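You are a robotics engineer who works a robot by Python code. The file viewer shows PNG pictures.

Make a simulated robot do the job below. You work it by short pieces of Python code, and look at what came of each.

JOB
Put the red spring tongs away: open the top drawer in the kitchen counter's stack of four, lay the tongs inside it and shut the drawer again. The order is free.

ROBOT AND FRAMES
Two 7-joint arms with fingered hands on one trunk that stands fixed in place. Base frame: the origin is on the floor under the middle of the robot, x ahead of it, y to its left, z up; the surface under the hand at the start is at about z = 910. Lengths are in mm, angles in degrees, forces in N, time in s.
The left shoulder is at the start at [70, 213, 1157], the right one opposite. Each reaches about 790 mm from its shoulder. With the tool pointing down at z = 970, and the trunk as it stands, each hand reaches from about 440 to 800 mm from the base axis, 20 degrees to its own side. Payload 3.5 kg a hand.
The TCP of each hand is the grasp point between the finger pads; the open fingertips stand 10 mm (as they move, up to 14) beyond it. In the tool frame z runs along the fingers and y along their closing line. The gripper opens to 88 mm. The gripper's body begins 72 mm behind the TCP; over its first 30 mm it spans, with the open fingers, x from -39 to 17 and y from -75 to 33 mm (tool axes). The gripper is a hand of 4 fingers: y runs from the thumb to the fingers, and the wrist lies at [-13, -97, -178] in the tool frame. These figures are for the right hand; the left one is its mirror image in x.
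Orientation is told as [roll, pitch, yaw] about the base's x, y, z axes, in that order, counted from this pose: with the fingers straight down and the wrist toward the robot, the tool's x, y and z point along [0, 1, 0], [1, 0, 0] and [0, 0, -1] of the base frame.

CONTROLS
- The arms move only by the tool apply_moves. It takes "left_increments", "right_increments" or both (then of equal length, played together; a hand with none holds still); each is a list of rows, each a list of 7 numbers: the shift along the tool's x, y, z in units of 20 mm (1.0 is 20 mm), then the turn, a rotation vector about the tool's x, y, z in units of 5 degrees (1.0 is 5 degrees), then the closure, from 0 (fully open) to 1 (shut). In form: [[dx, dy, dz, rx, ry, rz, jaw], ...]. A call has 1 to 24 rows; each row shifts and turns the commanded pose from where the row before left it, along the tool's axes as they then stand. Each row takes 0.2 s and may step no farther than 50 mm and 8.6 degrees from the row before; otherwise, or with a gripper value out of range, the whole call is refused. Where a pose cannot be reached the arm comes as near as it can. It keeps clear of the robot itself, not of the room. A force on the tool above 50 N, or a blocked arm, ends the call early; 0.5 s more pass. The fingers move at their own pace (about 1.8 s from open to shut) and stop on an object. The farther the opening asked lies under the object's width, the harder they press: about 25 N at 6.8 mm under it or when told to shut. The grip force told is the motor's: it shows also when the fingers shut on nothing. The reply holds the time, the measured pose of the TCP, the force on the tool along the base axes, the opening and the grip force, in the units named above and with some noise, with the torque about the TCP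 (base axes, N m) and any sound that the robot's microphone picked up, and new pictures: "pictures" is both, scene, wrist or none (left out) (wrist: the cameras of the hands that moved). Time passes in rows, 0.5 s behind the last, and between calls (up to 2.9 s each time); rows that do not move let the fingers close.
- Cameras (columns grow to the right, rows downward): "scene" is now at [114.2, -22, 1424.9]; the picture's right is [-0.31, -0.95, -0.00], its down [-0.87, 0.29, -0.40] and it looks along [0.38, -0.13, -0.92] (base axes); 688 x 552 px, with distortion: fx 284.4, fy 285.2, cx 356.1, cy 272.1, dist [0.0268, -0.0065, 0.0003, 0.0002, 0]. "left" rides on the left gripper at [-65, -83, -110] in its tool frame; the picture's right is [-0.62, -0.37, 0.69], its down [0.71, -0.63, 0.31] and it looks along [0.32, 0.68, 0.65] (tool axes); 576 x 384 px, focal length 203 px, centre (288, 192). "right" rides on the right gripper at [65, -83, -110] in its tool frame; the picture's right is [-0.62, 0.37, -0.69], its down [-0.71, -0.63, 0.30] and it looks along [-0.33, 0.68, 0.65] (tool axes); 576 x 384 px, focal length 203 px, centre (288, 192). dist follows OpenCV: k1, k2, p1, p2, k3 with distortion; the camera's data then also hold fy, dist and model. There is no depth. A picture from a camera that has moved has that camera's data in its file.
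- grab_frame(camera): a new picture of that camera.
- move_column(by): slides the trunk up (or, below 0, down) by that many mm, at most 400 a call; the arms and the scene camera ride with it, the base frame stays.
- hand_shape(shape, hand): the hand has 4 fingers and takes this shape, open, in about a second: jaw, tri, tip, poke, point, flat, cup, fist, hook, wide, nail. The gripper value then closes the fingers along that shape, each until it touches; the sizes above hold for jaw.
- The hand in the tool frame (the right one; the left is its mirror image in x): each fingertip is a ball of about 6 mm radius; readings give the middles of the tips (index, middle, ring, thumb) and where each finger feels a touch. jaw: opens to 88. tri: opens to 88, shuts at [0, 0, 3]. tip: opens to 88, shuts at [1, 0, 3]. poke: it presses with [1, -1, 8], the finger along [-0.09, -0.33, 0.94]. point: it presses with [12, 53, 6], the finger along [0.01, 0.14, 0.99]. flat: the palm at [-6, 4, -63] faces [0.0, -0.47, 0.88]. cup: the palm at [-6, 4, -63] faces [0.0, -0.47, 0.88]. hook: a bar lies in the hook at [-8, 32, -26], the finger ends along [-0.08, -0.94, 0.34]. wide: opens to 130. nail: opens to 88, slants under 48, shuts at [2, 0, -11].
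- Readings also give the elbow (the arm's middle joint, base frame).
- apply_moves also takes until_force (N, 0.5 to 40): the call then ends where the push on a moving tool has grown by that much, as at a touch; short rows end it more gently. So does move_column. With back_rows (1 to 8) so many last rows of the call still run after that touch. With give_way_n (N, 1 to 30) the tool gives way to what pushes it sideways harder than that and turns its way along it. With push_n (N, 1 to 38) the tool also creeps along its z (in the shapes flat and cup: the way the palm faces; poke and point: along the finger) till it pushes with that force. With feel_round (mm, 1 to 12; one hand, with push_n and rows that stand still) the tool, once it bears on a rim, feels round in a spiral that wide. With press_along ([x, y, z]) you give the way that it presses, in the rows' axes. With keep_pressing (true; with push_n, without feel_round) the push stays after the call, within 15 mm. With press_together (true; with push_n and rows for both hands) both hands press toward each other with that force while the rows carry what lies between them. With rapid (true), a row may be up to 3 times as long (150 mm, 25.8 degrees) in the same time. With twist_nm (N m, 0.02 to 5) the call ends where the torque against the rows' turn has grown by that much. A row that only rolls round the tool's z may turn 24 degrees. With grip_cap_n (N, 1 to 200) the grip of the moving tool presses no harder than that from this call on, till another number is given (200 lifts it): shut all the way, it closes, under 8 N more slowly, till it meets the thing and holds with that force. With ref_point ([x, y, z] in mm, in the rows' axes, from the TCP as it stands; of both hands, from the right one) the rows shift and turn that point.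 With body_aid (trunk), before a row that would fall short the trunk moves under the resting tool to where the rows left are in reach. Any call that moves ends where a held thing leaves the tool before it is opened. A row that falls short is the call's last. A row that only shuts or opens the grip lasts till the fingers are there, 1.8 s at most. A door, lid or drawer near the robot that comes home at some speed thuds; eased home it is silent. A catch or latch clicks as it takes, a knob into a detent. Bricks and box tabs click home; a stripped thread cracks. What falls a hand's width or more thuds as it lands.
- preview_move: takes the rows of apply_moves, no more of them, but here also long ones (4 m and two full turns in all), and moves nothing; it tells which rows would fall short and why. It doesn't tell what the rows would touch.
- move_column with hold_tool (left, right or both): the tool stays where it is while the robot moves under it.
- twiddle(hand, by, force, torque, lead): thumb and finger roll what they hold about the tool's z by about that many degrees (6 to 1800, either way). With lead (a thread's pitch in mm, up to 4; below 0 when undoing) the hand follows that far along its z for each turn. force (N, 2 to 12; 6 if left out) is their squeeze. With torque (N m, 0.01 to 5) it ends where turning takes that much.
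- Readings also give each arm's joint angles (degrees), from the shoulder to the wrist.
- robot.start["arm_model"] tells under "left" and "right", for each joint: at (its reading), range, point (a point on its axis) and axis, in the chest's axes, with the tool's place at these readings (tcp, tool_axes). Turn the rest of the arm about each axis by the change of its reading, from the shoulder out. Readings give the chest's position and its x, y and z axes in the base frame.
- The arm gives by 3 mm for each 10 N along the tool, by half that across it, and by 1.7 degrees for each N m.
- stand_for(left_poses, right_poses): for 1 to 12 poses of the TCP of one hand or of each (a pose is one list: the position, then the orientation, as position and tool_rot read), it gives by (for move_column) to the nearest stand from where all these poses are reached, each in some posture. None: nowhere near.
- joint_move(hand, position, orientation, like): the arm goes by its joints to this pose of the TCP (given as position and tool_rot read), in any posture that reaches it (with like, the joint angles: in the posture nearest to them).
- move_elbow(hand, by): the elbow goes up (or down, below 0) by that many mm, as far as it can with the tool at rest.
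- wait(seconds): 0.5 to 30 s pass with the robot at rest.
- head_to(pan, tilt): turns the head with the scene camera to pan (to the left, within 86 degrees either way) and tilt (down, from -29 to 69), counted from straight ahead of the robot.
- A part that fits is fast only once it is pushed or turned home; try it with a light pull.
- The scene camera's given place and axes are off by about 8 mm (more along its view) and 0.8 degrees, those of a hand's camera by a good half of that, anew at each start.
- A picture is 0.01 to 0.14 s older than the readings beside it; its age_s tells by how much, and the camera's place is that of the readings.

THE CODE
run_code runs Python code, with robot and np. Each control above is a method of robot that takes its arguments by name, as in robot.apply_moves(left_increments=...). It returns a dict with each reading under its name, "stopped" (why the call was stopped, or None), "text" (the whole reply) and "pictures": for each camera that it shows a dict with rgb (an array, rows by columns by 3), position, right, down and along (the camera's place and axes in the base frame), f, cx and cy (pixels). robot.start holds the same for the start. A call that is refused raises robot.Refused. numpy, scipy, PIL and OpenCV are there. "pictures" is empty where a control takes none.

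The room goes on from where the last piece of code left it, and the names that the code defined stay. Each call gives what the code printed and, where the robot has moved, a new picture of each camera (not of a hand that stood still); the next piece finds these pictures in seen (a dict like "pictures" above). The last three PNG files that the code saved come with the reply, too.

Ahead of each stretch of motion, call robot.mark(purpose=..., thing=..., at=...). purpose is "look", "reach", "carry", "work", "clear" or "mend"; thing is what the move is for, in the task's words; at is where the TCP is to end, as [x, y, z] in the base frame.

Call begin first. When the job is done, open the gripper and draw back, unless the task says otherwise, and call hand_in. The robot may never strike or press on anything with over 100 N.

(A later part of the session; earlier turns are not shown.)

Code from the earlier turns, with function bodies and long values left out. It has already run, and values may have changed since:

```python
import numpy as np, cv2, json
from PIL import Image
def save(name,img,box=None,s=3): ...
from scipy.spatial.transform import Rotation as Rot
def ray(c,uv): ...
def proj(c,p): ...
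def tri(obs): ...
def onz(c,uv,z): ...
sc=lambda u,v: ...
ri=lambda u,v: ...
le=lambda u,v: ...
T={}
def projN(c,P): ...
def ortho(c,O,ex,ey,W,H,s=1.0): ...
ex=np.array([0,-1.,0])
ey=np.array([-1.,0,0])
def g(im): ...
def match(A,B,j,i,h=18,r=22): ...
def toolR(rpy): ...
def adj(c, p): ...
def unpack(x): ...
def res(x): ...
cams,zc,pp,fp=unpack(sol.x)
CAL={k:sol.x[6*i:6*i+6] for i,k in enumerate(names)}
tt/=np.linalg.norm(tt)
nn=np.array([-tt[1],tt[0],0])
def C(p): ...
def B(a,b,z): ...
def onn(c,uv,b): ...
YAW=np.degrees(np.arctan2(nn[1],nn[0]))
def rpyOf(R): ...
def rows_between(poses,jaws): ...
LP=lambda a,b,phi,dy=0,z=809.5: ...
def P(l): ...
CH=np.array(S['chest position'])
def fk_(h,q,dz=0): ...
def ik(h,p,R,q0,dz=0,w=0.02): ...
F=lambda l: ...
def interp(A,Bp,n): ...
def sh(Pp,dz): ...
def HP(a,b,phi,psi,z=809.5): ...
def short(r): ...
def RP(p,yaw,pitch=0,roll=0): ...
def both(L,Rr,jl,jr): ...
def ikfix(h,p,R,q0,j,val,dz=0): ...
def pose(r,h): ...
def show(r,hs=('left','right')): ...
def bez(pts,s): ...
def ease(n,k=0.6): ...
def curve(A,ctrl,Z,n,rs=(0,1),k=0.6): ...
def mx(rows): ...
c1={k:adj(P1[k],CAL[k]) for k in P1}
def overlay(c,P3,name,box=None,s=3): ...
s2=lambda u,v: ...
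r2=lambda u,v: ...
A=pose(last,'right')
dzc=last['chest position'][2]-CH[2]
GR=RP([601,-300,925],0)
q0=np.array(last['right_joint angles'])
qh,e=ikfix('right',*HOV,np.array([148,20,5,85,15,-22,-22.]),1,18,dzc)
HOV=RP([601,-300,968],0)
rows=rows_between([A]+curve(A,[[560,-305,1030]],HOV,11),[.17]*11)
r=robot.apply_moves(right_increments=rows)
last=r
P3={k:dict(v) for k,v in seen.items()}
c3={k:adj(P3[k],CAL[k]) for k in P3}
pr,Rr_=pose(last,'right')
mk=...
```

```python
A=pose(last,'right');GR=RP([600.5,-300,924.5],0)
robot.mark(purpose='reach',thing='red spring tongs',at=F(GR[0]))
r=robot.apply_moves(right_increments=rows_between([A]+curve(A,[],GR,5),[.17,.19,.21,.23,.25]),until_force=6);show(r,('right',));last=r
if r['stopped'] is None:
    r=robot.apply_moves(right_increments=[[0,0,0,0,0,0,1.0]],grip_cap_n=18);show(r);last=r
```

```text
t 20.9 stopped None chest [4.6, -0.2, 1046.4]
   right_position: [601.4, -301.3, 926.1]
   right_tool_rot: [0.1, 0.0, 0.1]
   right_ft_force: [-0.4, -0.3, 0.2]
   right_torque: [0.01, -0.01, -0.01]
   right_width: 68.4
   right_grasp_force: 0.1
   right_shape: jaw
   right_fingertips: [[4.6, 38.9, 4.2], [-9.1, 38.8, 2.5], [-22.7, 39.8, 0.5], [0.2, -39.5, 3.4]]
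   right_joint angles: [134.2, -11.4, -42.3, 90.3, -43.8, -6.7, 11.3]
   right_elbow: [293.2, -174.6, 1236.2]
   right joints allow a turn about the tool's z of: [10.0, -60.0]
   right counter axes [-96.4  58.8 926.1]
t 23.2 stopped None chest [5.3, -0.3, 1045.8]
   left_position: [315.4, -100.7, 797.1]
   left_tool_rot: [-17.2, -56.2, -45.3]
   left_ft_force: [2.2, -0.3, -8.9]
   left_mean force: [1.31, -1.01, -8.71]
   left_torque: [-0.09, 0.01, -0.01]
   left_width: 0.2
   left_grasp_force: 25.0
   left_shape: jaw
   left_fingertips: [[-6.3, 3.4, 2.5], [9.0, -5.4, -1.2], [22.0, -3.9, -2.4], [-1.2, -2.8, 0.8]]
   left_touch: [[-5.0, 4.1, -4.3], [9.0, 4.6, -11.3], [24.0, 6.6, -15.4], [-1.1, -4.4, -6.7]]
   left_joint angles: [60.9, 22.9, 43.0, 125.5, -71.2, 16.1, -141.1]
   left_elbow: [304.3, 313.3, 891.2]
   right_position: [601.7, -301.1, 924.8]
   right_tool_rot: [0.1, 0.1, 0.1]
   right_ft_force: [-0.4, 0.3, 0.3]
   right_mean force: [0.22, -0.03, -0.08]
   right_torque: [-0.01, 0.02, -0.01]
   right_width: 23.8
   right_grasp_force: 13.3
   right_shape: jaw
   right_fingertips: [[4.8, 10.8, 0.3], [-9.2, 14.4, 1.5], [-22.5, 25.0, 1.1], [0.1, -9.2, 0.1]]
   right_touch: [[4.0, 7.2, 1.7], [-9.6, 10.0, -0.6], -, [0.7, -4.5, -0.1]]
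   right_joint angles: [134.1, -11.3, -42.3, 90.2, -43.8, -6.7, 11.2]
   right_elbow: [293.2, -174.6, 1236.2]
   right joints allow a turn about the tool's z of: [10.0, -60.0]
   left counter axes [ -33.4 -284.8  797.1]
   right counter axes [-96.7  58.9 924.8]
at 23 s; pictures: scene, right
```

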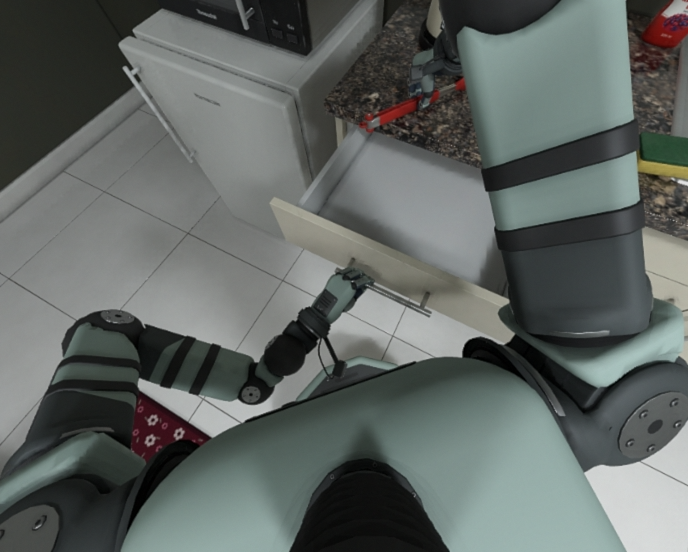

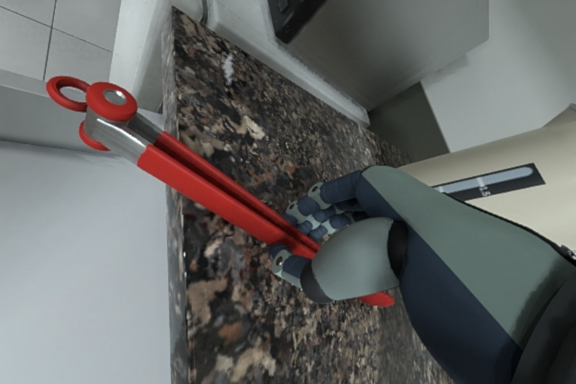

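```python
A=pose(last,'right');GRASP=A
UP=(A[0]+[-4,2,28],A[1])
robot.mark(purpose='carry',thing='red spring tongs',at=F(B(-20,-100,775)))
r=robot.apply_moves(right_increments=rows_between([A]+curve(A,[A[0]+[0,0,16]],UP,4),[1.0]*4));show(r,('right',));last=r
```

```text
t 24.5 stopped None chest [5.1, -0.4, 1045.9]
   right_position: [597.0, -300.2, 953.1]
   right_tool_rot: [0.1, 0.1, 0.1]
   right_ft_force: [-0.2, -0.3, -0.8]
   right_torque: [-0.01, -0.01, -0.03]
   right_width: 10.9
   right_grasp_force: 18.1
   right_shape: jaw
   right_fingertips: [[9.0, 7.2, 2.8], [-8.3, 11.0, 2.1], [-23.0, 15.8, -0.4], [0.7, -10.2, 0.4]]
   right_touch: [[7.7, 3.0, 3.1], [-9.8, 6.8, 2.0], -, [3.2, -8.4, 1.9]]
   right_joint angles: [137.6, -11.6, -42.9, 90.0, -45.1, -10.2, 11.8]
   right_elbow: [280.5, -170.6, 1247.7]
   right joints allow a turn about the tool's z of: [10.0, -60.0]
   right counter axes [-94.   55.  953.1]
at 24 s; pictures: scene, right
```

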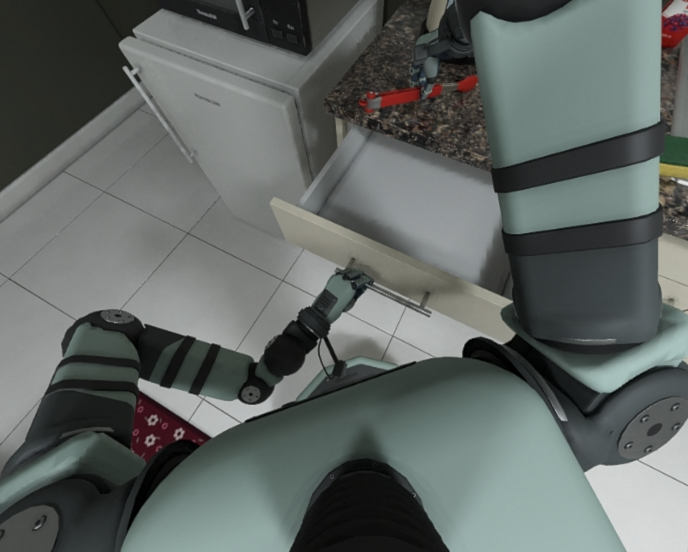

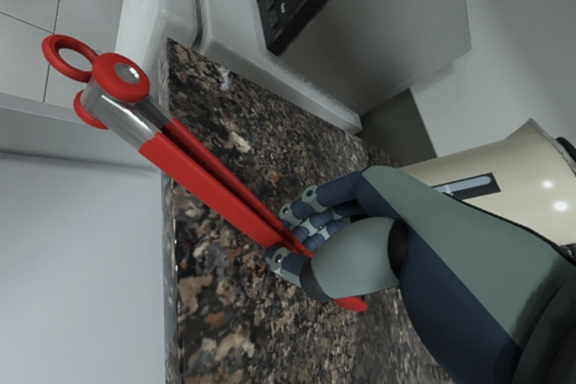

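```python
P4={k:dict(v) for k,v in seen.items()};c4={k:adj(P4[k],CAL[k]) for k in P4}
save('a.png',P4['scene']['rgb'],(345,40,495,140),8)
save('b.png',P4['right']['rgb'],(20,10,400,330),3)
```

```text
at 24 s; pictures: a.png, b.png
```

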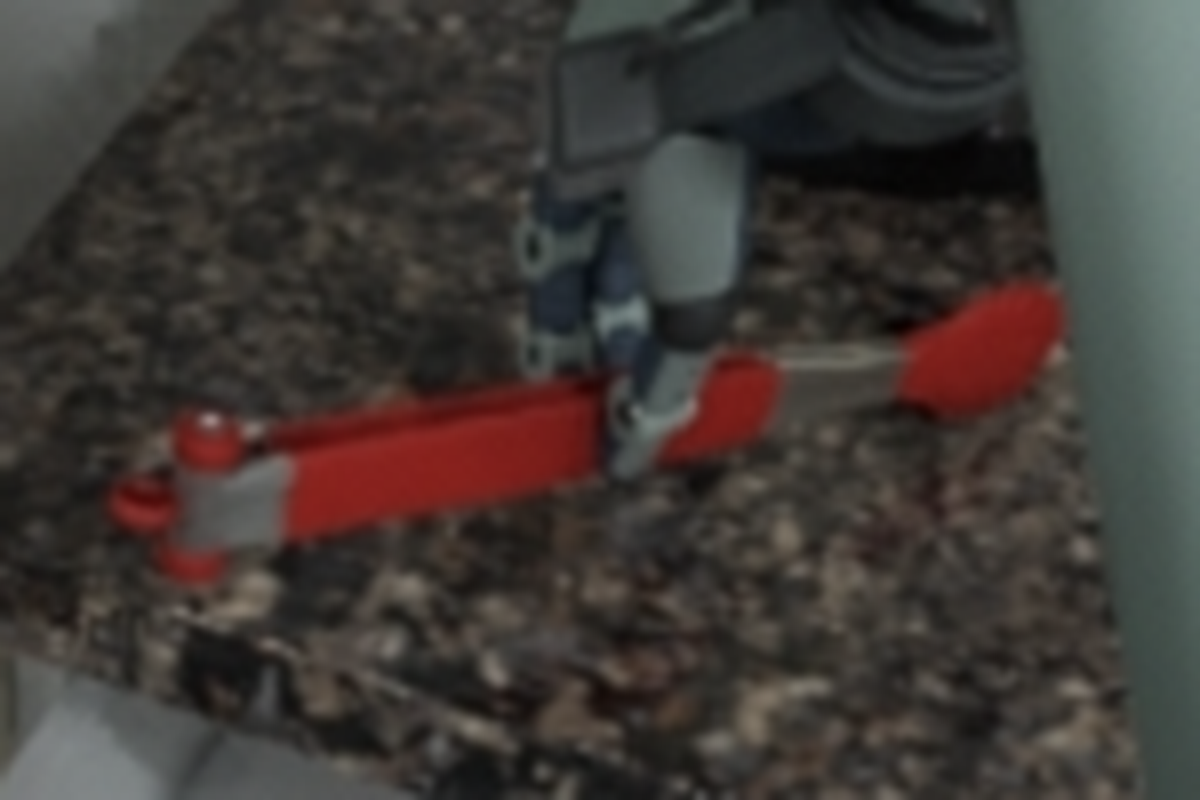

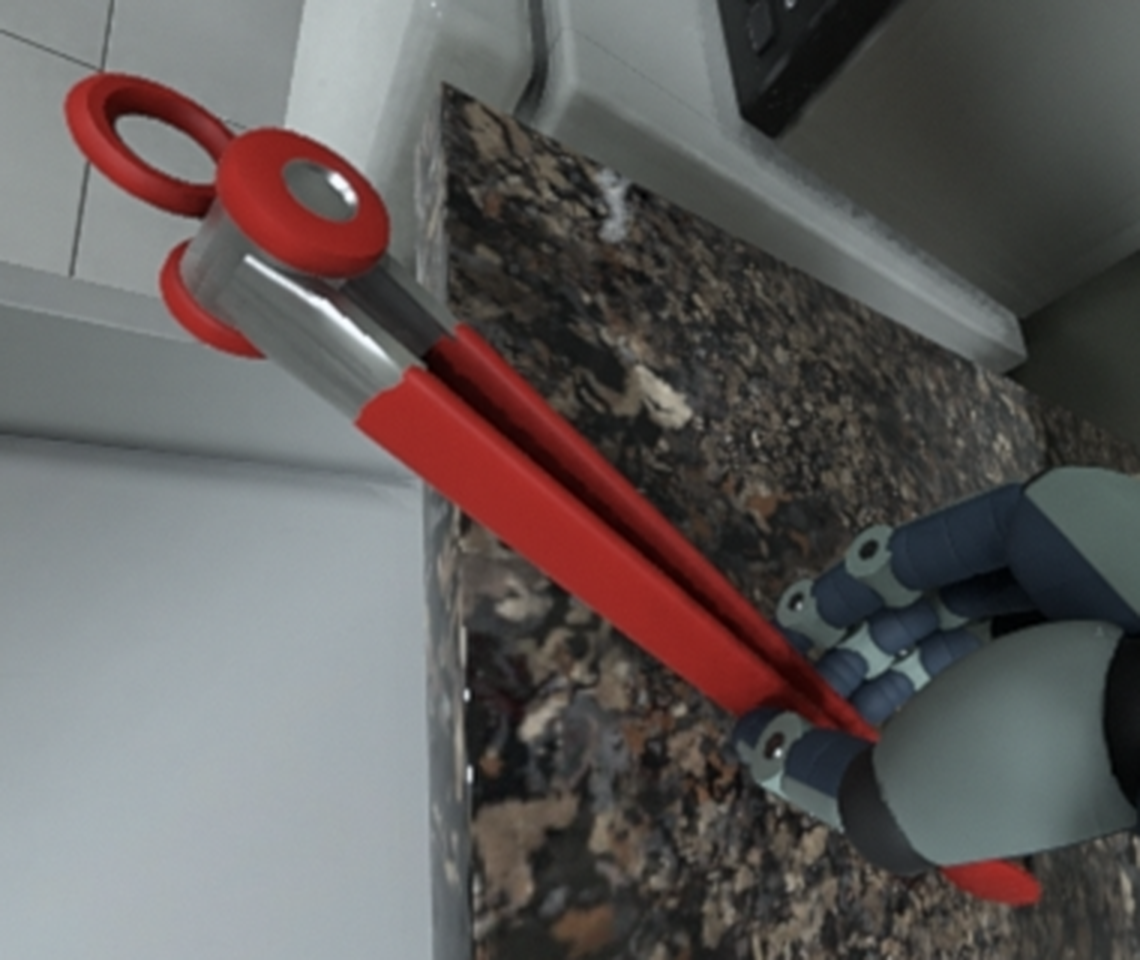

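```python
s4=lambda u,v:(c4['scene'],np.array([345+u/8,40+v/8]))
r4=lambda u,v:(c4['right'],np.array([20+u/3,10+v/3]))
A=pose(last,'right');TG={}
for k,o in dict(ring=[s4(143,503),r4(160,147)],pivot=[s4(208,425),r4(322,190)],nearStart=[s4(288,500),r4(385,400)],tip=[s4(1062,305),r4(1038,897)]).items():
    p,e=tri(o);TG[k]=A[1].T@(p-A[0]);print(k,p,e,'tool',TG[k])
d=TG['tip']-TG['ring'];print(np.linalg.norm(d),'tilt',np.degrees(np.arctan2(d[2],-d[0])),'yaw',np.degrees(np.arctan2(d[1],-d[0])))
```

```text
ring [ 571.9 -174.   976.2] [array([0.2, 0.4]), array([ 0.6, -2. ])] tool [126.3 -24.9 -22.8]
pivot [ 575.2 -189.7  988.2] [array([0.2, 0.3]), array([ 0.7, -1.7])] tool [110.6 -21.7 -34.9]
nearStart [ 570.3 -207.7  971. ] [array([0.1, 0.1]), array([ 0.1, -0.5])] tool [ 92.6 -26.6 -17.7]
tip [ 621.3 -440.5  936.1] [array([ 0. , -0.1]), array([-0.1, -0. ])] tool [-140.4   24.1   16.7]
274.026804973736 tilt 8.436080045564596 yaw 10.418482309247697
at 24 s; pictures: none, as the robot has not moved
```

```python
Rp=toolR([0,0,YAW])@Rot.from_euler('y',-8,degrees=True).as_matrix()
LOW=(B(-20,-103,805),Rp)
path=curve(A,[B(-75,-20,985),B(-20,-112,975)],LOW,18,rs=(0,0.75))
for p,R in path: print(C(p),'tip',C(p+R@TG['tip']),'ring',C(p+R@TG['ring']),'cam',C(p+R@[65,-83,-110]),'knuckle',C(p+R@[-23,45,-40]))
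rows=rows_between([A]+path,[1.0]*18);print(mx(rows))
ext=rows_between([LOW,(B(-20,-103,768),Rp),(B(-20,-103,860),Rp),(B(-20,-103,940),Rp)],[1,.3,.3])
pv=robot.preview_move(right_increments=rows+ext);print(pv['text'])
```

```text
[-92.4  48.7 955.6] tip [ -7.7 163.4 939.3] ring [-166.3  -56.7  978.1] cam [ -82.3  -56.1 1065.7] knuckle [-107.1   97.1  995.5]
[-89.9  40.2 958.8] tip [ -0.7 151.4 943.3] ring [-168.   -62.3  980.5] cam [ -84.7  -65.3 1068.6] knuckle [-103.    89.   998.7]
[-86.5  29.5 962. ] tip [  8.2 136.4 947.7] ring [-169.7  -69.1  982.7] cam [ -87.3  -76.4 1071.5] knuckle [ -97.5   78.8 1002.1]
[-82.1  17.1 964.9] tip [ 18.6 118.5 952. ] ring [-171.   -76.8  984.4] cam [ -90.   -89.1 1073.9] knuckle [ -90.7   66.8 1005.1]
[-76.8   3.3 966.9] tip [ 30.2  98.2 955.5] ring [-171.6  -84.8  985. ] cam [ -92.5 -102.6 1075.3] knuckle [ -82.7   53.2 1007.2]
[-70.7 -11.4 967.4] tip [ 42.6  76.  957.7] ring [-171.5  -93.   983.9] cam [ -94.9 -116.5 1075. ] knuckle [ -73.7   38.6 1007.9]
[-64.  -26.5 965.9] tip [ 55.4  52.5 958. ] ring [-170.6 -100.6  980.7] cam [ -97.  -130.1 1072.6] knuckle [ -63.9   23.4 1006.6]
[-57.  -41.4 961.8] tip [ 68.2  28.5 955.9] ring [-169.  -107.4  974.9] cam [ -99.  -142.7 1067.5] knuckle [ -53.6    8.2 1002.8]
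[-49.9 -55.5 954.8] tip [ 80.3   4.7 950.9] ring [-166.8 -112.9  966.1] cam [-100.9 -153.9 1059.3] knuckle [-43.3  -6.5 996.1]
[-43.1 -68.3 944.6] tip [ 91.3 -18.1 942.7] ring [-164.2 -116.7  954.1] cam [-102.8 -163.1 1047.9] knuckle [-33.3 -20.2 986.4]
[-36.9 -79.4 931.3] tip [100.9 -39.4 931.4] ring [-161.4 -118.6  939. ] cam [-104.8 -169.9 1033.3] knuckle [-24.1 -32.3 973.5]
[-31.6 -88.4 915.1] tip [108.7 -58.4 917. ] ring [-158.6 -118.5  921.1] cam [-107.1 -174.2 1015.8] knuckle [-15.9 -42.6 957.7]
[-27.3 -95.1 896.6] tip [114.1 -71.  899.5] ring [-155.5 -120.1  901.6] cam [-106.9 -178.1  996.5] knuckle [-10.1 -50.1 939.4]
[-24.1 -99.8 876.5] tip [117.3 -75.6 879.4] ring [-152.3 -124.7  881.5] cam [-103.7 -182.8  976.4] knuckle [ -6.9 -54.8 919.3]
[ -21.9 -102.4  855.9] tip [119.5 -78.3 858.9] ring [-150.1 -127.3  860.9] cam [-101.6 -185.4  955.8] knuckle [ -4.7 -57.4 898.7]
[ -20.7 -103.5  836.2] tip [120.7 -79.4 839.1] ring [-148.9 -128.4  841.2] cam [-100.3 -186.5  936. ] knuckle [ -3.5 -58.5 879. ]
[ -20.1 -103.5  818.7] tip [121.3 -79.4 821.7] ring [-148.3 -128.4  823.7] cam [ -99.8 -186.5  918.6] knuckle [ -2.9 -58.5 861.5]
[ -20. -103.  805.] tip [121.4 -78.9 808. ] ring [-148.2 -127.9  810. ] cam [ -99.7 -186.   904.9] knuckle [ -2.8 -58.  847.8]
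(np.float64(20.9), np.float64(4.4))
every row is in reach
right fingertips at the last pose, as now bent (base frame): [[445.0, -237.0, 935.0], [435.0, -253.0, 938.0], [428.0, -266.0, 942.0], [427.0, -230.0, 938.0]]
at 24 s; pictures: scene
```

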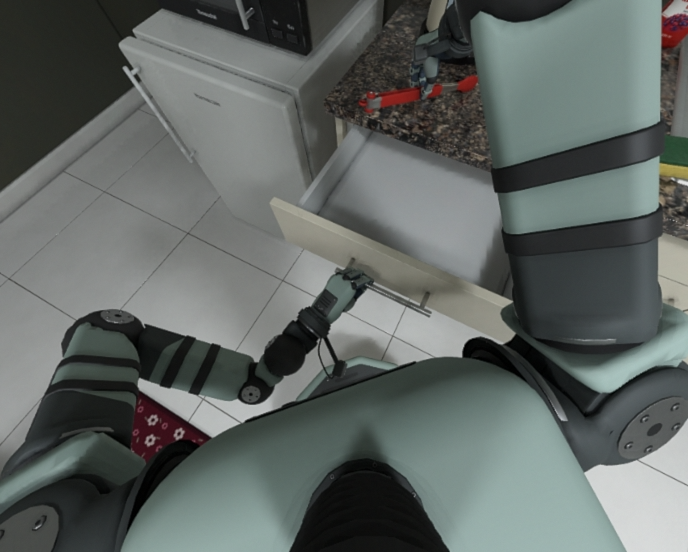

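```python
for c_ in ([B(-80,-5,998),B(-20,-118,990)],[B(-75,-20,985),B(-20,-112,975)]):
    path=curve(A,c_,LOW,18,rs=(0,0.75));rows=rows_between([A]+path,[1.0]*18)
    pv=robot.preview_move(right_increments=rows+ext);print(pv['text'].split('\n')[0])
    if 'every row' in pv['text']: break
robot.mark(purpose='carry',thing='red spring tongs',at=F(B(-20,-103,774)))
r=robot.apply_moves(right_increments=rows);show(r);last=r
```

```text
every row is in reach
t 30.1 stopped None chest [4.1, -0.5, 1046.0]
   left_position: [313.6, -102.0, 798.8]
   left_tool_rot: [-17.1, -56.2, -45.5]
   left_ft_force: [3.0, -2.1, -6.4]
   left_torque: [-0.05, -0.03, -0.01]
   left_width: 0.2
   left_grasp_force: 24.6
   left_shape: jaw
   left_fingertips: [[-4.2, 3.1, 1.6], [9.0, -5.1, 0.1], [21.7, -3.6, -2.9], [-0.1, -4.3, 1.2]]
   left_touch: [[-3.6, 3.2, -4.3], [8.8, 5.2, -10.8], [24.5, 4.4, -15.9], [-0.5, -4.1, -6.6]]
   left_joint angles: [61.0, 22.9, 43.0, 125.6, -71.0, 16.1, -141.0]
   left_elbow: [307.4, 311.0, 896.0]
   right_position: [433.8, -239.0, 804.0]
   right_tool_rot: [-8.2, -0.3, -45.6]
   right_ft_force: [0.8, 0.6, -0.4]
   right_torque: [-0.01, 0.01, 0.0]
   right_width: 9.4
   right_grasp_force: 17.4
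   right_shape: jaw
   right_fingertips: [[6.0, 7.4, 3.0], [-10.2, 8.8, 1.2], [-22.9, 11.5, -1.2], [-0.7, -11.7, 2.5]]
   right_touch: [[6.2, 3.1, 3.5], [-10.1, 4.7, 1.0], -, [-0.5, -8.3, 1.8]]
   right_joint angles: [132.8, 6.6, 30.3, 125.5, 61.6, 4.0, 52.1]
   right_elbow: [301.9, -230.9, 1227.1]
   right joints allow a turn about the tool's z of: [180.0, -250.0]
   left counter axes [ -31.2 -285.1  798.8]
   right counter axes [ -20.7 -103.2  804. ]
at 30 s; pictures: scene, right
```

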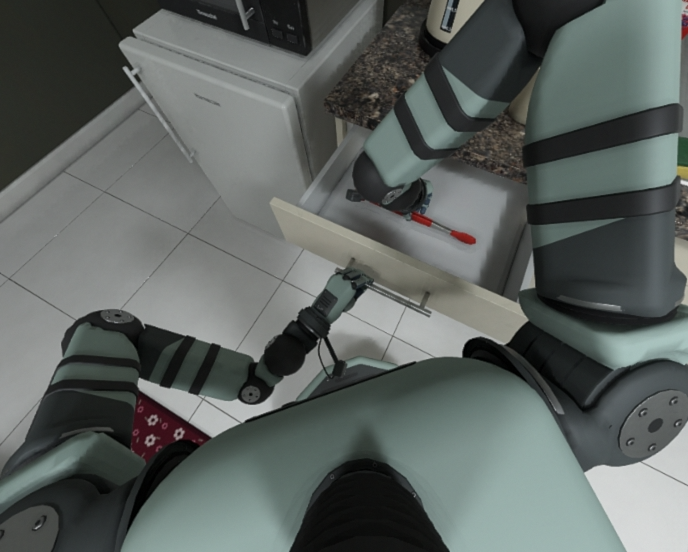

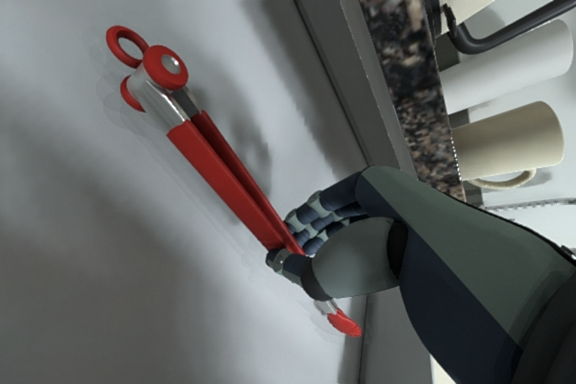

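```python
P5={k:dict(v) for k,v in seen.items()};c5={k:adj(P5[k],CAL[k]) for k in P5}
save('a.png',P5['scene']['rgb'],(335,165,495,265),7)
save('b.png',P5['right']['rgb'],(80,10,400,350),3)
```

```text
at 30 s; pictures: a.png, b.png
```

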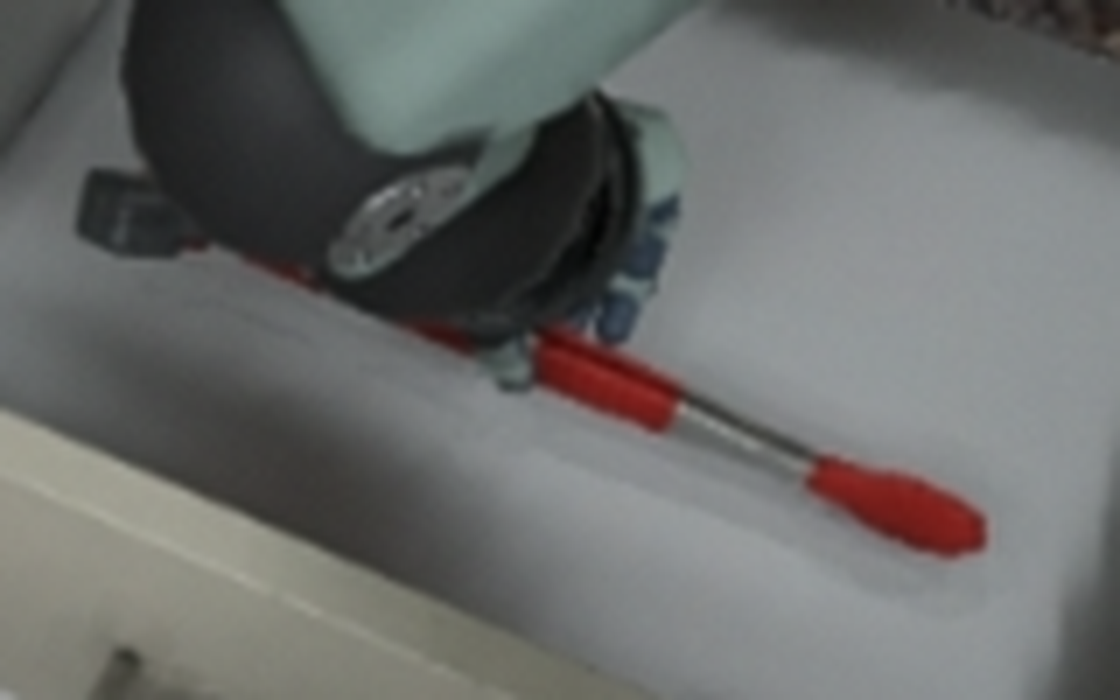

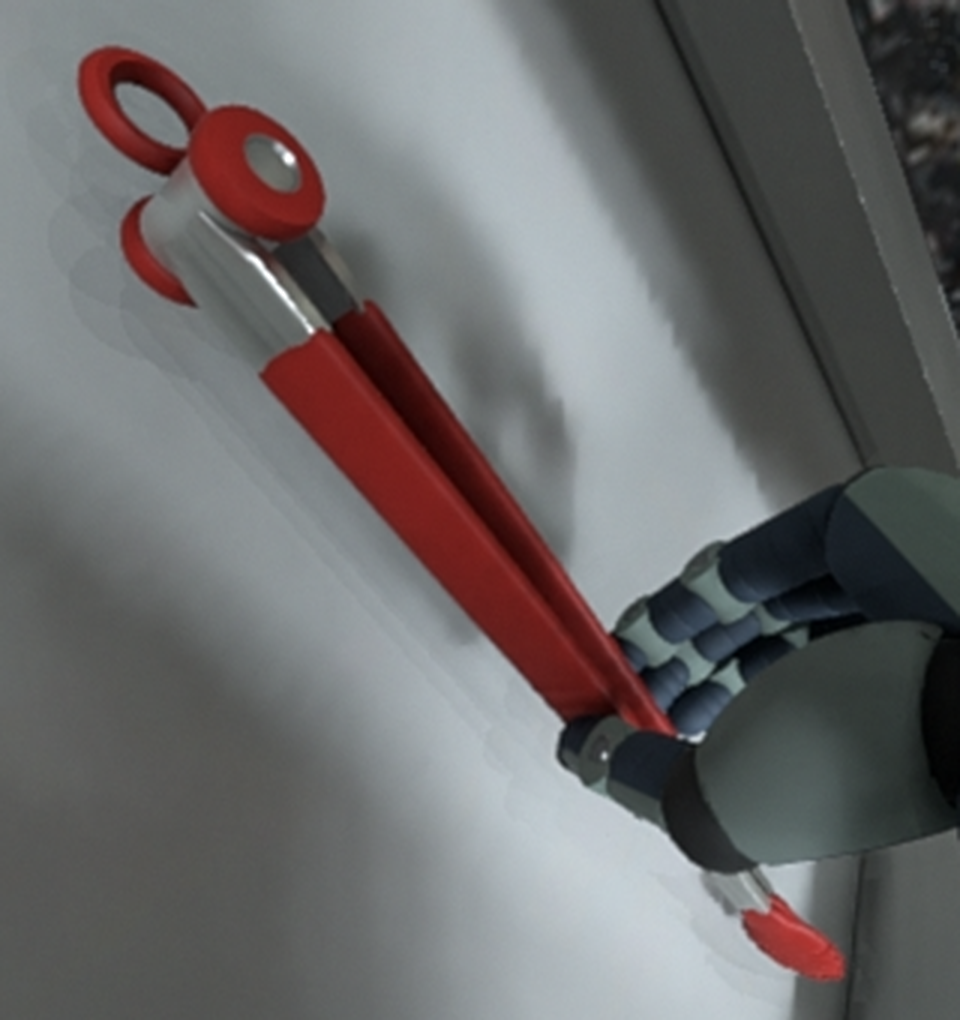

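```python
s5=lambda u,v:(c5['scene'],np.array([335+u/7,165+v/7]))
r5=lambda u,v:(c5['right'],np.array([80+u/3,10+v/3]))
A=pose(last,'right')
tip,e=tri([s5(984,535),r5(838,976)]);pad,e2=tri([s5(815,475),r5(758,906)])
o,d=ray(*r5(146,112));ts=np.linspace(60,200,281);ring=min((o+t*d for t in ts),key=lambda p:abs(np.linalg.norm(p-tip)-273))
print('tip',C(tip),e,'pad',C(pad),e2,'ring',C(ring))
tilt=np.degrees(np.arcsin((ring[2]-tip[2])/273));print('tilt',tilt)
```

```text
tip [ 127.1 -102.1  802.1] [array([ 0.2, -0.5]), array([-0.7,  0.8])] pad [  75.9 -103.9  797.9] [array([-0.1,  0.1]), array([ 0.2, -0.2])] ring [-145.6 -108.6  814.9]
tilt 2.694260105722804
at 30 s; pictures: none, as the robot has not moved
```

```python
Z=(A[0]+[0,0,-42],A[1]@Rot.from_euler('y',-2.5,degrees=True).as_matrix())
path=[(A[0]+[0,0,-dz_],Rot.from_rotvec(Rot.from_matrix(Z[1]@A[1].T).as_rotvec()*min(1,dz_/18)).as_matrix()@A[1]) for dz_ in (5,10,15,20,23,26,28,30,32,34,36,38,40,42)]
robot.mark(purpose='carry',thing='red spring tongs',at=F(B(-20,-103,773)))
r=robot.apply_moves(right_increments=rows_between([A]+path,[1.0]*14),until_force=3);show(r,('right',));last=r
```

```text
t 31.9 stopped stopped in row 6 (right hand): the force on the tool changed by as much as was asked; the commanded pose now lies on the row's line, as far along as the tool got chest [2.5, -0.6, 1046.1]
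   right_position: [433.9, -238.4, 786.3]
   right_tool_rot: [-10.5, -0.3, -45.5]
   right_ft_force: [-1.4, -0.3, -0.2]
   right_torque: [0.01, -0.01, -0.01]
   right_width: 5.9
   right_grasp_force: 18.0
   right_shape: jaw
   right_fingertips: [[3.6, 6.1, 4.4], [-9.9, 6.7, 1.0], [-22.7, 9.9, -0.7], [-2.1, -11.7, 2.4]]
   right_touch: [[3.9, 3.4, 4.3], [-10.2, 3.6, 0.8], -, [-1.8, -9.4, 3.2]]
   right_joint angles: [128.9, 4.4, 29.4, 122.7, 61.6, 4.0, 51.7]
   right_elbow: [318.3, -224.1, 1214.7]
   right joints allow a turn about the tool's z of: [180.0, -250.0]
   stopped in row 6 (right hand): the force on the tool changed by as much as was asked; the commanded pose now lies on the row's line, as far along as the tool got
   right counter axes [ -21.2 -103.5  786.3]
at 32 s; pictures: scene, right
```

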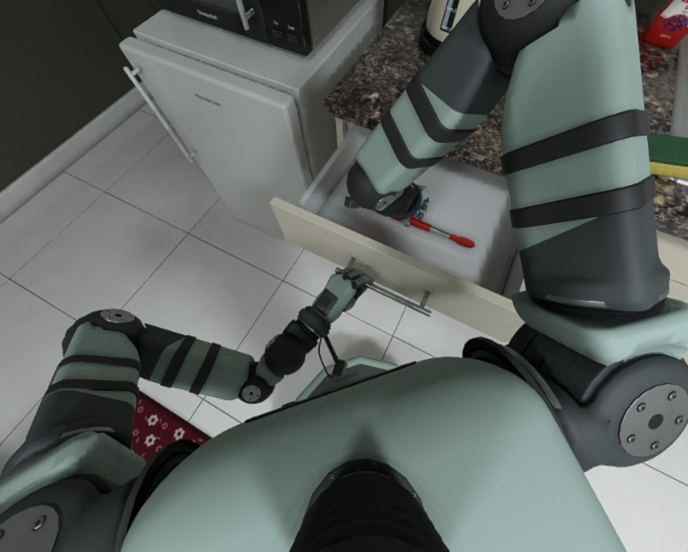

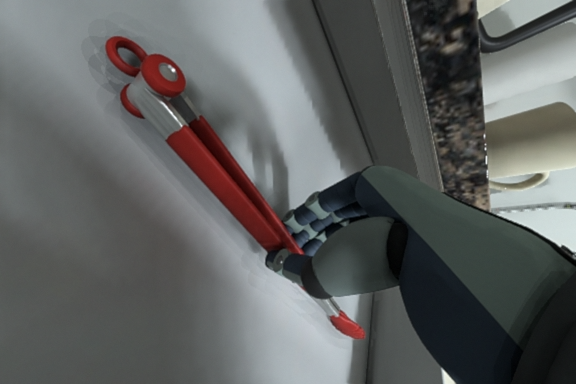

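```python
P6={k:dict(v) for k,v in seen.items()};c6={k:adj(P6[k],CAL[k]) for k in P6}
save('a.png',P6['scene']['rgb'],(335,165,495,265),7)
im=P6['right']['rgb'].astype(float);im=np.clip((im-50)*1.9,0,255).astype(np.uint8)
save('b.png',im,(60,10,420,384),3)
gray=cv2.cvtColor(P6['right']['rgb'],cv2.COLOR_RGB2GRAY).astype(float)
for v in (345,360,378):
    u=358+np.argmin(gray[v-2:v+3,358:382].mean(0))+.5
    print(u,v,[(z,C(onz(c6['right'],(u,v+.5),z))[0].round(1)) for z in (755,760,765,770,775)])
```

```text
369.5 345 [(755, np.float64(264.1)), (760, np.float64(248.9)), (765, np.float64(233.7)), (770, np.float64(218.5)), (775, np.float64(203.3))]
368.5 360 [(755, np.float64(264.9)), (760, np.float64(249.7)), (765, np.float64(234.4)), (770, np.float64(219.2)), (775, np.float64(204.0))]
366.5 378 [(755, np.float64(262.7)), (760, np.float64(247.5)), (765, np.float64(232.4)), (770, np.float64(217.2)), (775, np.float64(202.1))]
at 32 s; pictures: a.png, b.png
```

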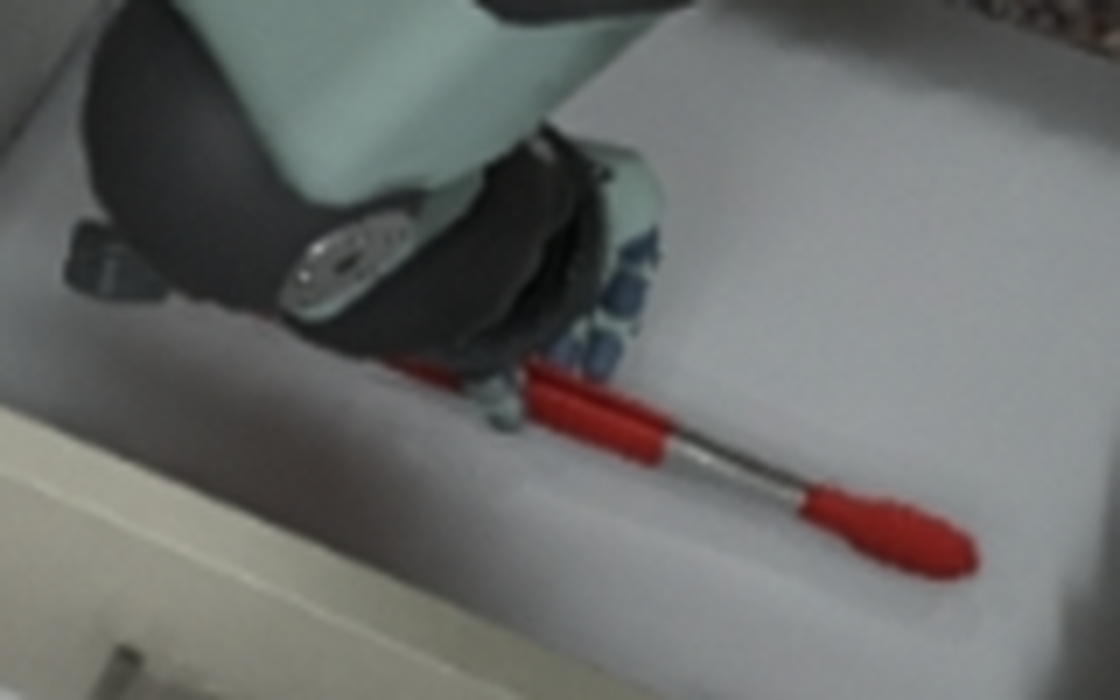

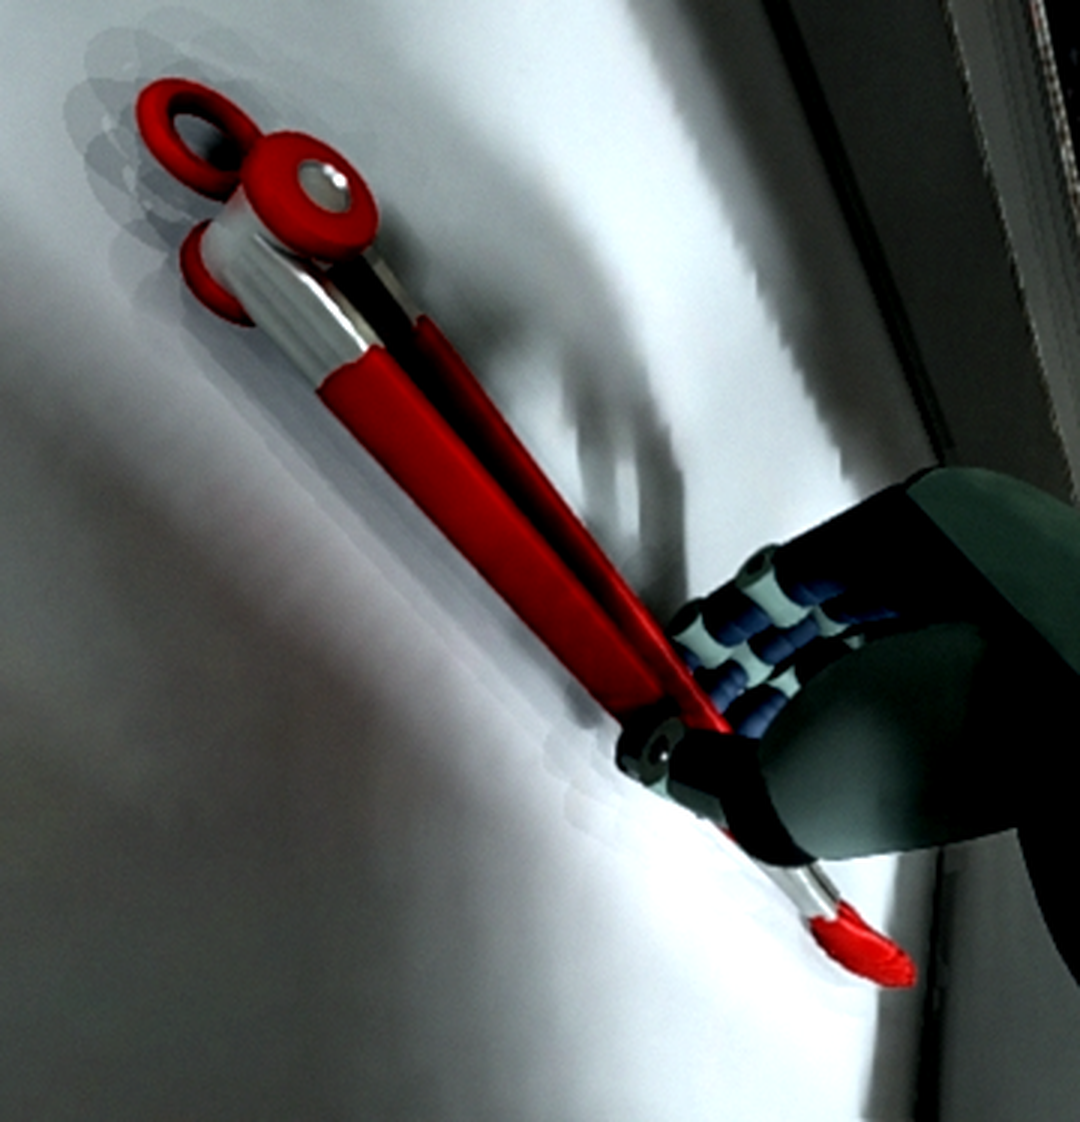

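```python
A=pose(last,'right')
OUT=(B(-10,-80,975),toolR([0,0,-30]))
path=curve(A,[A[0]+[0,0,75],B(-20,-100,920)],OUT,11,rs=(0.25,1))
rows=[[0,0,0,0,0,0,0.27]]+rows_between([A]+path,[.27,.27,.2,.1]+[0]*7);print(mx(rows))
for p,R in path: print(C(p),'finger',C(p+R@[-23,62,0]),'cam',C(p+R@[65,-83,-110]))
pv=robot.preview_move(right_increments=rows);print(pv['text'].split('\n')[0])
if 'every row' in pv['text']:
    robot.mark(purpose='clear',thing='red spring tongs',at=F(OUT[0]))
    r=robot.apply_moves(right_increments=rows[:1]);show(r,('right',));last=r
    if r['stopped'] is None and r['right_width']>58 and not any(isinstance(t,list) for t in r.get('right_touch',[]) or []):
        r=robot.apply_moves(right_increments=rows[1:]);show(r);last=r
```

```text
(np.float64(22.3), np.float64(2.9))
[ -21.2 -103.5  797.5] finger [  1.5 -41.5 802. ] cam [-105.3 -186.9  893.4]
[ -21.1 -103.3  813.7] finger [  1.6 -41.4 818.2] cam [-105.2 -186.7  909.6]
[ -20.9 -102.9  833.3] finger [  1.8 -40.9 837.8] cam [-105.  -186.3  929.2]
[ -20.6 -102.   854.8] finger [  0.5 -39.4 858.8] cam [-100.5 -187.3  952.5]
[ -19.8 -100.4  877.1] finger [ -1.3 -37.  880.2] cam [ -93.5 -188.4  977.3]
[-18.7 -98.  899. ] finger [ -2.8 -33.8 901.3] cam [ -85.7 -188.6 1001.6]
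[-17.2 -94.7 919.6] finger [ -3.9 -30.  921.2] cam [ -77.5 -187.5 1024.4]
[-15.4 -90.9 938.3] finger [ -4.6 -25.7 939.3] cam [ -69.3 -185.4 1044.9]
[-13.4 -86.8 954.2] finger [ -4.7 -21.2 954.7] cam [ -61.6 -182.6 1062.4]
[-11.4 -82.9 966.7] finger [ -4.6 -17.1 966.9] cam [ -55.1 -179.7 1076. ]
[-10. -80. 975.] finger [ -4.3 -14.1 975. ] cam [ -50.6 -177.3 1085. ]
every row is in reach
t 34.2 stopped None chest [2.5, -0.7, 1046.1]
   right_position: [434.0, -238.8, 786.0]
   right_tool_rot: [-10.5, -0.3, -45.5]
   right_ft_force: [-0.2, 0.2, 0.3]
   right_mean force: [-0.1, 0.23, 0.2]
   right_torque: [-0.02, 0.01, -0.02]
   right_width: 65.1
   right_grasp_force: 0.0
   right_shape: jaw
   right_fingertips: [[4.8, 38.8, 2.8], [-9.3, 39.0, 3.0], [-21.9, 38.8, 0.2], [-0.2, -38.4, 3.6]]
   right_joint angles: [128.8, 4.5, 29.3, 122.7, 61.6, 4.0, 51.7]
   right_elbow: [318.3, -224.1, 1214.7]
   right joints allow a turn about the tool's z of: [180.0, -250.0]
   right counter axes [ -21.  -103.2  786. ]
t 36.9 stopped None chest [2.2, -0.9, 1046.2]
   left_position: [314.3, -101.5, 796.8]
   left_tool_rot: [-17.2, -56.1, -45.4]
   left_ft_force: [0.6, 0.8, 0.6]
   left_torque: [-0.07, 0.04, 0.03]
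   left_width: 0.2
   left_grasp_force: 24.5
   left_shape: jaw
   left_fingertips: [[-5.1, 2.3, 2.1], [8.7, -5.8, -1.2], [21.7, -3.6, -2.9], [-0.1, -4.3, 1.2]]
   left_touch: [[-4.6, 2.3, -3.8], [8.0, 5.0, -11.0], -, [0.0, -4.9, -5.1]]
   left_joint angles: [61.0, 22.8, 43.1, 125.1, -70.9, 16.2, -140.5]
   left_elbow: [305.8, 309.8, 891.6]
   right_position: [442.7, -263.9, 971.8]
   right_tool_rot: [0.0, 0.1, -30.2]
   right_ft_force: [0.0, 0.5, -0.1]
   right_torque: [-0.03, -0.04, 0.0]
   right_width: 88.0
   right_grasp_force: 0.0
   right_shape: jaw
   right_fingertips: [[4.5, 50.6, 1.7], [-9.4, 50.1, 4.2], [-23.0, 49.7, 0.3], [0.2, -49.7, -0.2]]
   right_joint angles: [165.2, 30.0, 31.6, 128.9, 60.9, -7.2, 16.3]
   right_elbow: [160.0, -346.0, 1294.9]
   right joints allow a turn about the tool's z of: [110.0, -240.0]
   left counter axes [ -32.1 -285.   796.8]
   right counter axes [ -9.6 -79.2 971.8]
at 37 s; pictures: scene, right
```

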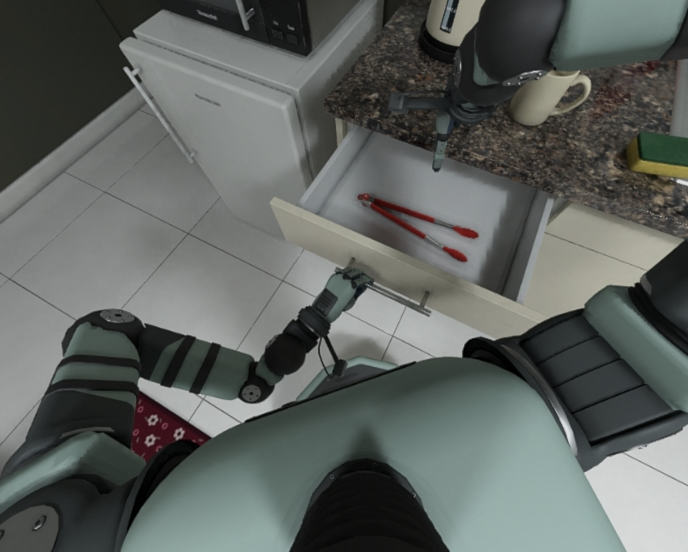

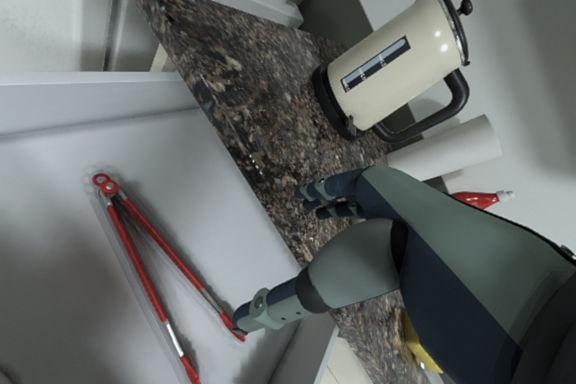

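```python
A=pose(last,'left');c0=C(A[0])
N1=(B(-31.6,-18,798),A[1])
path=curve(A,[],N1,18,k=0.75)
tail=[(B(-31.6,b,798),A[1]) for b in (-13,-9,-5,-2,1,3,5,7,9,11,13)]
rows=rows_between([A]+path,[1.0]*18);print(mx(rows))
pv=robot.preview_move(left_increments=rows+rows_between([N1,tail[4],tail[-1]],[1,1]));print(pv['text'].split('\n')[0])
if 'every row' in pv['text']:
    robot.mark(purpose='work',thing='top drawer',at=F(B(-31.6,5,798)))
    r=robot.apply_moves(left_increments=rows);show(r,('left',));last=r
    if r['stopped'] is None:
        r=robot.apply_moves(left_increments=rows_between([N1]+tail,[1.0]*11),until_force=12);show(r,('left',));last=r
```

```text
(np.float64(20.3), np.float64(0.0))
every row is in reach
t 40.9 stopped None chest [4.4, -1.7, 1048.0]
   left_position: [500.6, -290.2, 797.3]
   left_tool_rot: [-17.0, -56.0, -45.6]
   left_ft_force: [1.0, 5.9, -3.1]
   left_torque: [-0.08, -0.02, 0.01]
   left_width: 0.2
   left_grasp_force: 25.3
   left_shape: jaw
   left_fingertips: [[-4.8, 0.8, 0.8], [7.7, -5.9, 0.8], [21.7, -3.6, -2.9], [0.3, -3.9, 1.1]]
   left_touch: [[-6.1, 5.6, -10.6], [6.2, 5.3, -13.1], -, [-0.4, -4.6, -14.8]]
   left_joint angles: [66.4, -9.1, 62.4, 62.1, -38.3, 14.0, -92.4]
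   left_elbow: [328.5, 138.4, 922.0]
   left joints allow a turn about the tool's z of: [100.0, -60.0]
   left counter axes [-32.4 -19.8 797.3]
t 43.6 stopped None chest [4.4, -2.0, 1048.0]
   left_position: [522.5, -312.9, 796.8]
   left_tool_rot: [-17.0, -55.9, -45.6]
   left_ft_force: [1.1, 4.4, -2.2]
   left_torque: [-0.07, 0.01, -0.02]
   left_width: 0.2
   left_grasp_force: 25.1
   left_shape: jaw
   left_fingertips: [[-5.6, 2.6, 1.9], [7.7, -5.9, 0.8], [21.7, -3.6, -2.9], [0.3, -3.9, 1.1]]
   left_touch: [[-6.1, 6.3, -10.6], [6.1, 5.6, -11.9], -, [-0.4, -4.7, -15.7]]
   left_joint angles: [64.6, -15.7, 63.7, 48.0, -35.2, 8.1, -87.7]
   left_elbow: [316.3, 108.4, 921.8]
   left joints allow a turn about the tool's z of: [30.0, -50.0]
   heard: click
   left counter axes [-32.   11.7 796.8]
at 44 s; pictures: scene, left
```

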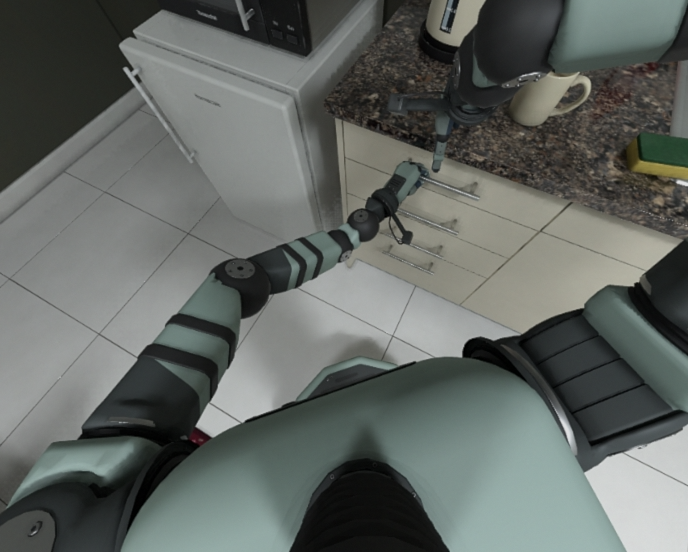

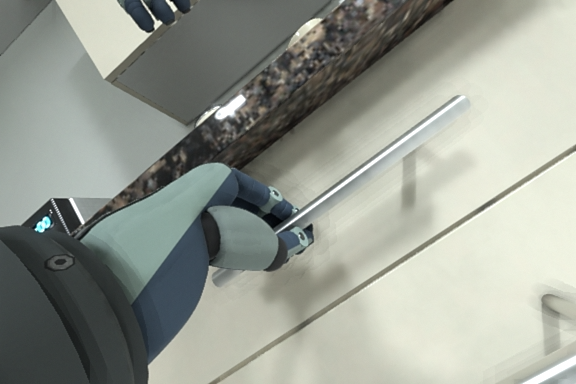

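```python
P7={k:dict(v) for k,v in seen.items()};c7={k:adj(P7[k],CAL[k]) for k in P7}
def cmpimg(ca,cb,name):
    a=ortho(ca,B(20,70,805),tt,-nn,840,330,3);b=ortho(cb,B(20,70,805),tt,-nn,840,330,3)
    Image.fromarray(np.vstack([a,b])).save(name)
    ga,gb=[cv2.GaussianBlur(cv2.cvtColor(x,cv2.COLOR_RGB2GRAY).astype(np.float32),(0,0),2) for x in (a,b)]
    for nme,(j,i) in dict(barend=(225,195),seam=(700,110)).items():
        m=match(ga,gb,j,i,50,25);print(nme,None if m is None else ((m[0]-j)/3,(m[1]-i)/3,m[2]))
cmpimg(c1['scene'],c7['scene'],'a.png')
save('b.png',P7['scene']['rgb'],(320,100,620,320),4)
```

```text
barend (np.float32(-0.2300822), np.float32(0.45562235), 0.9859231114387512)
seam (np.float32(0.98999023), np.float32(-2.3544896), 0.995139479637146)
at 44 s; pictures: a.png, b.png
```

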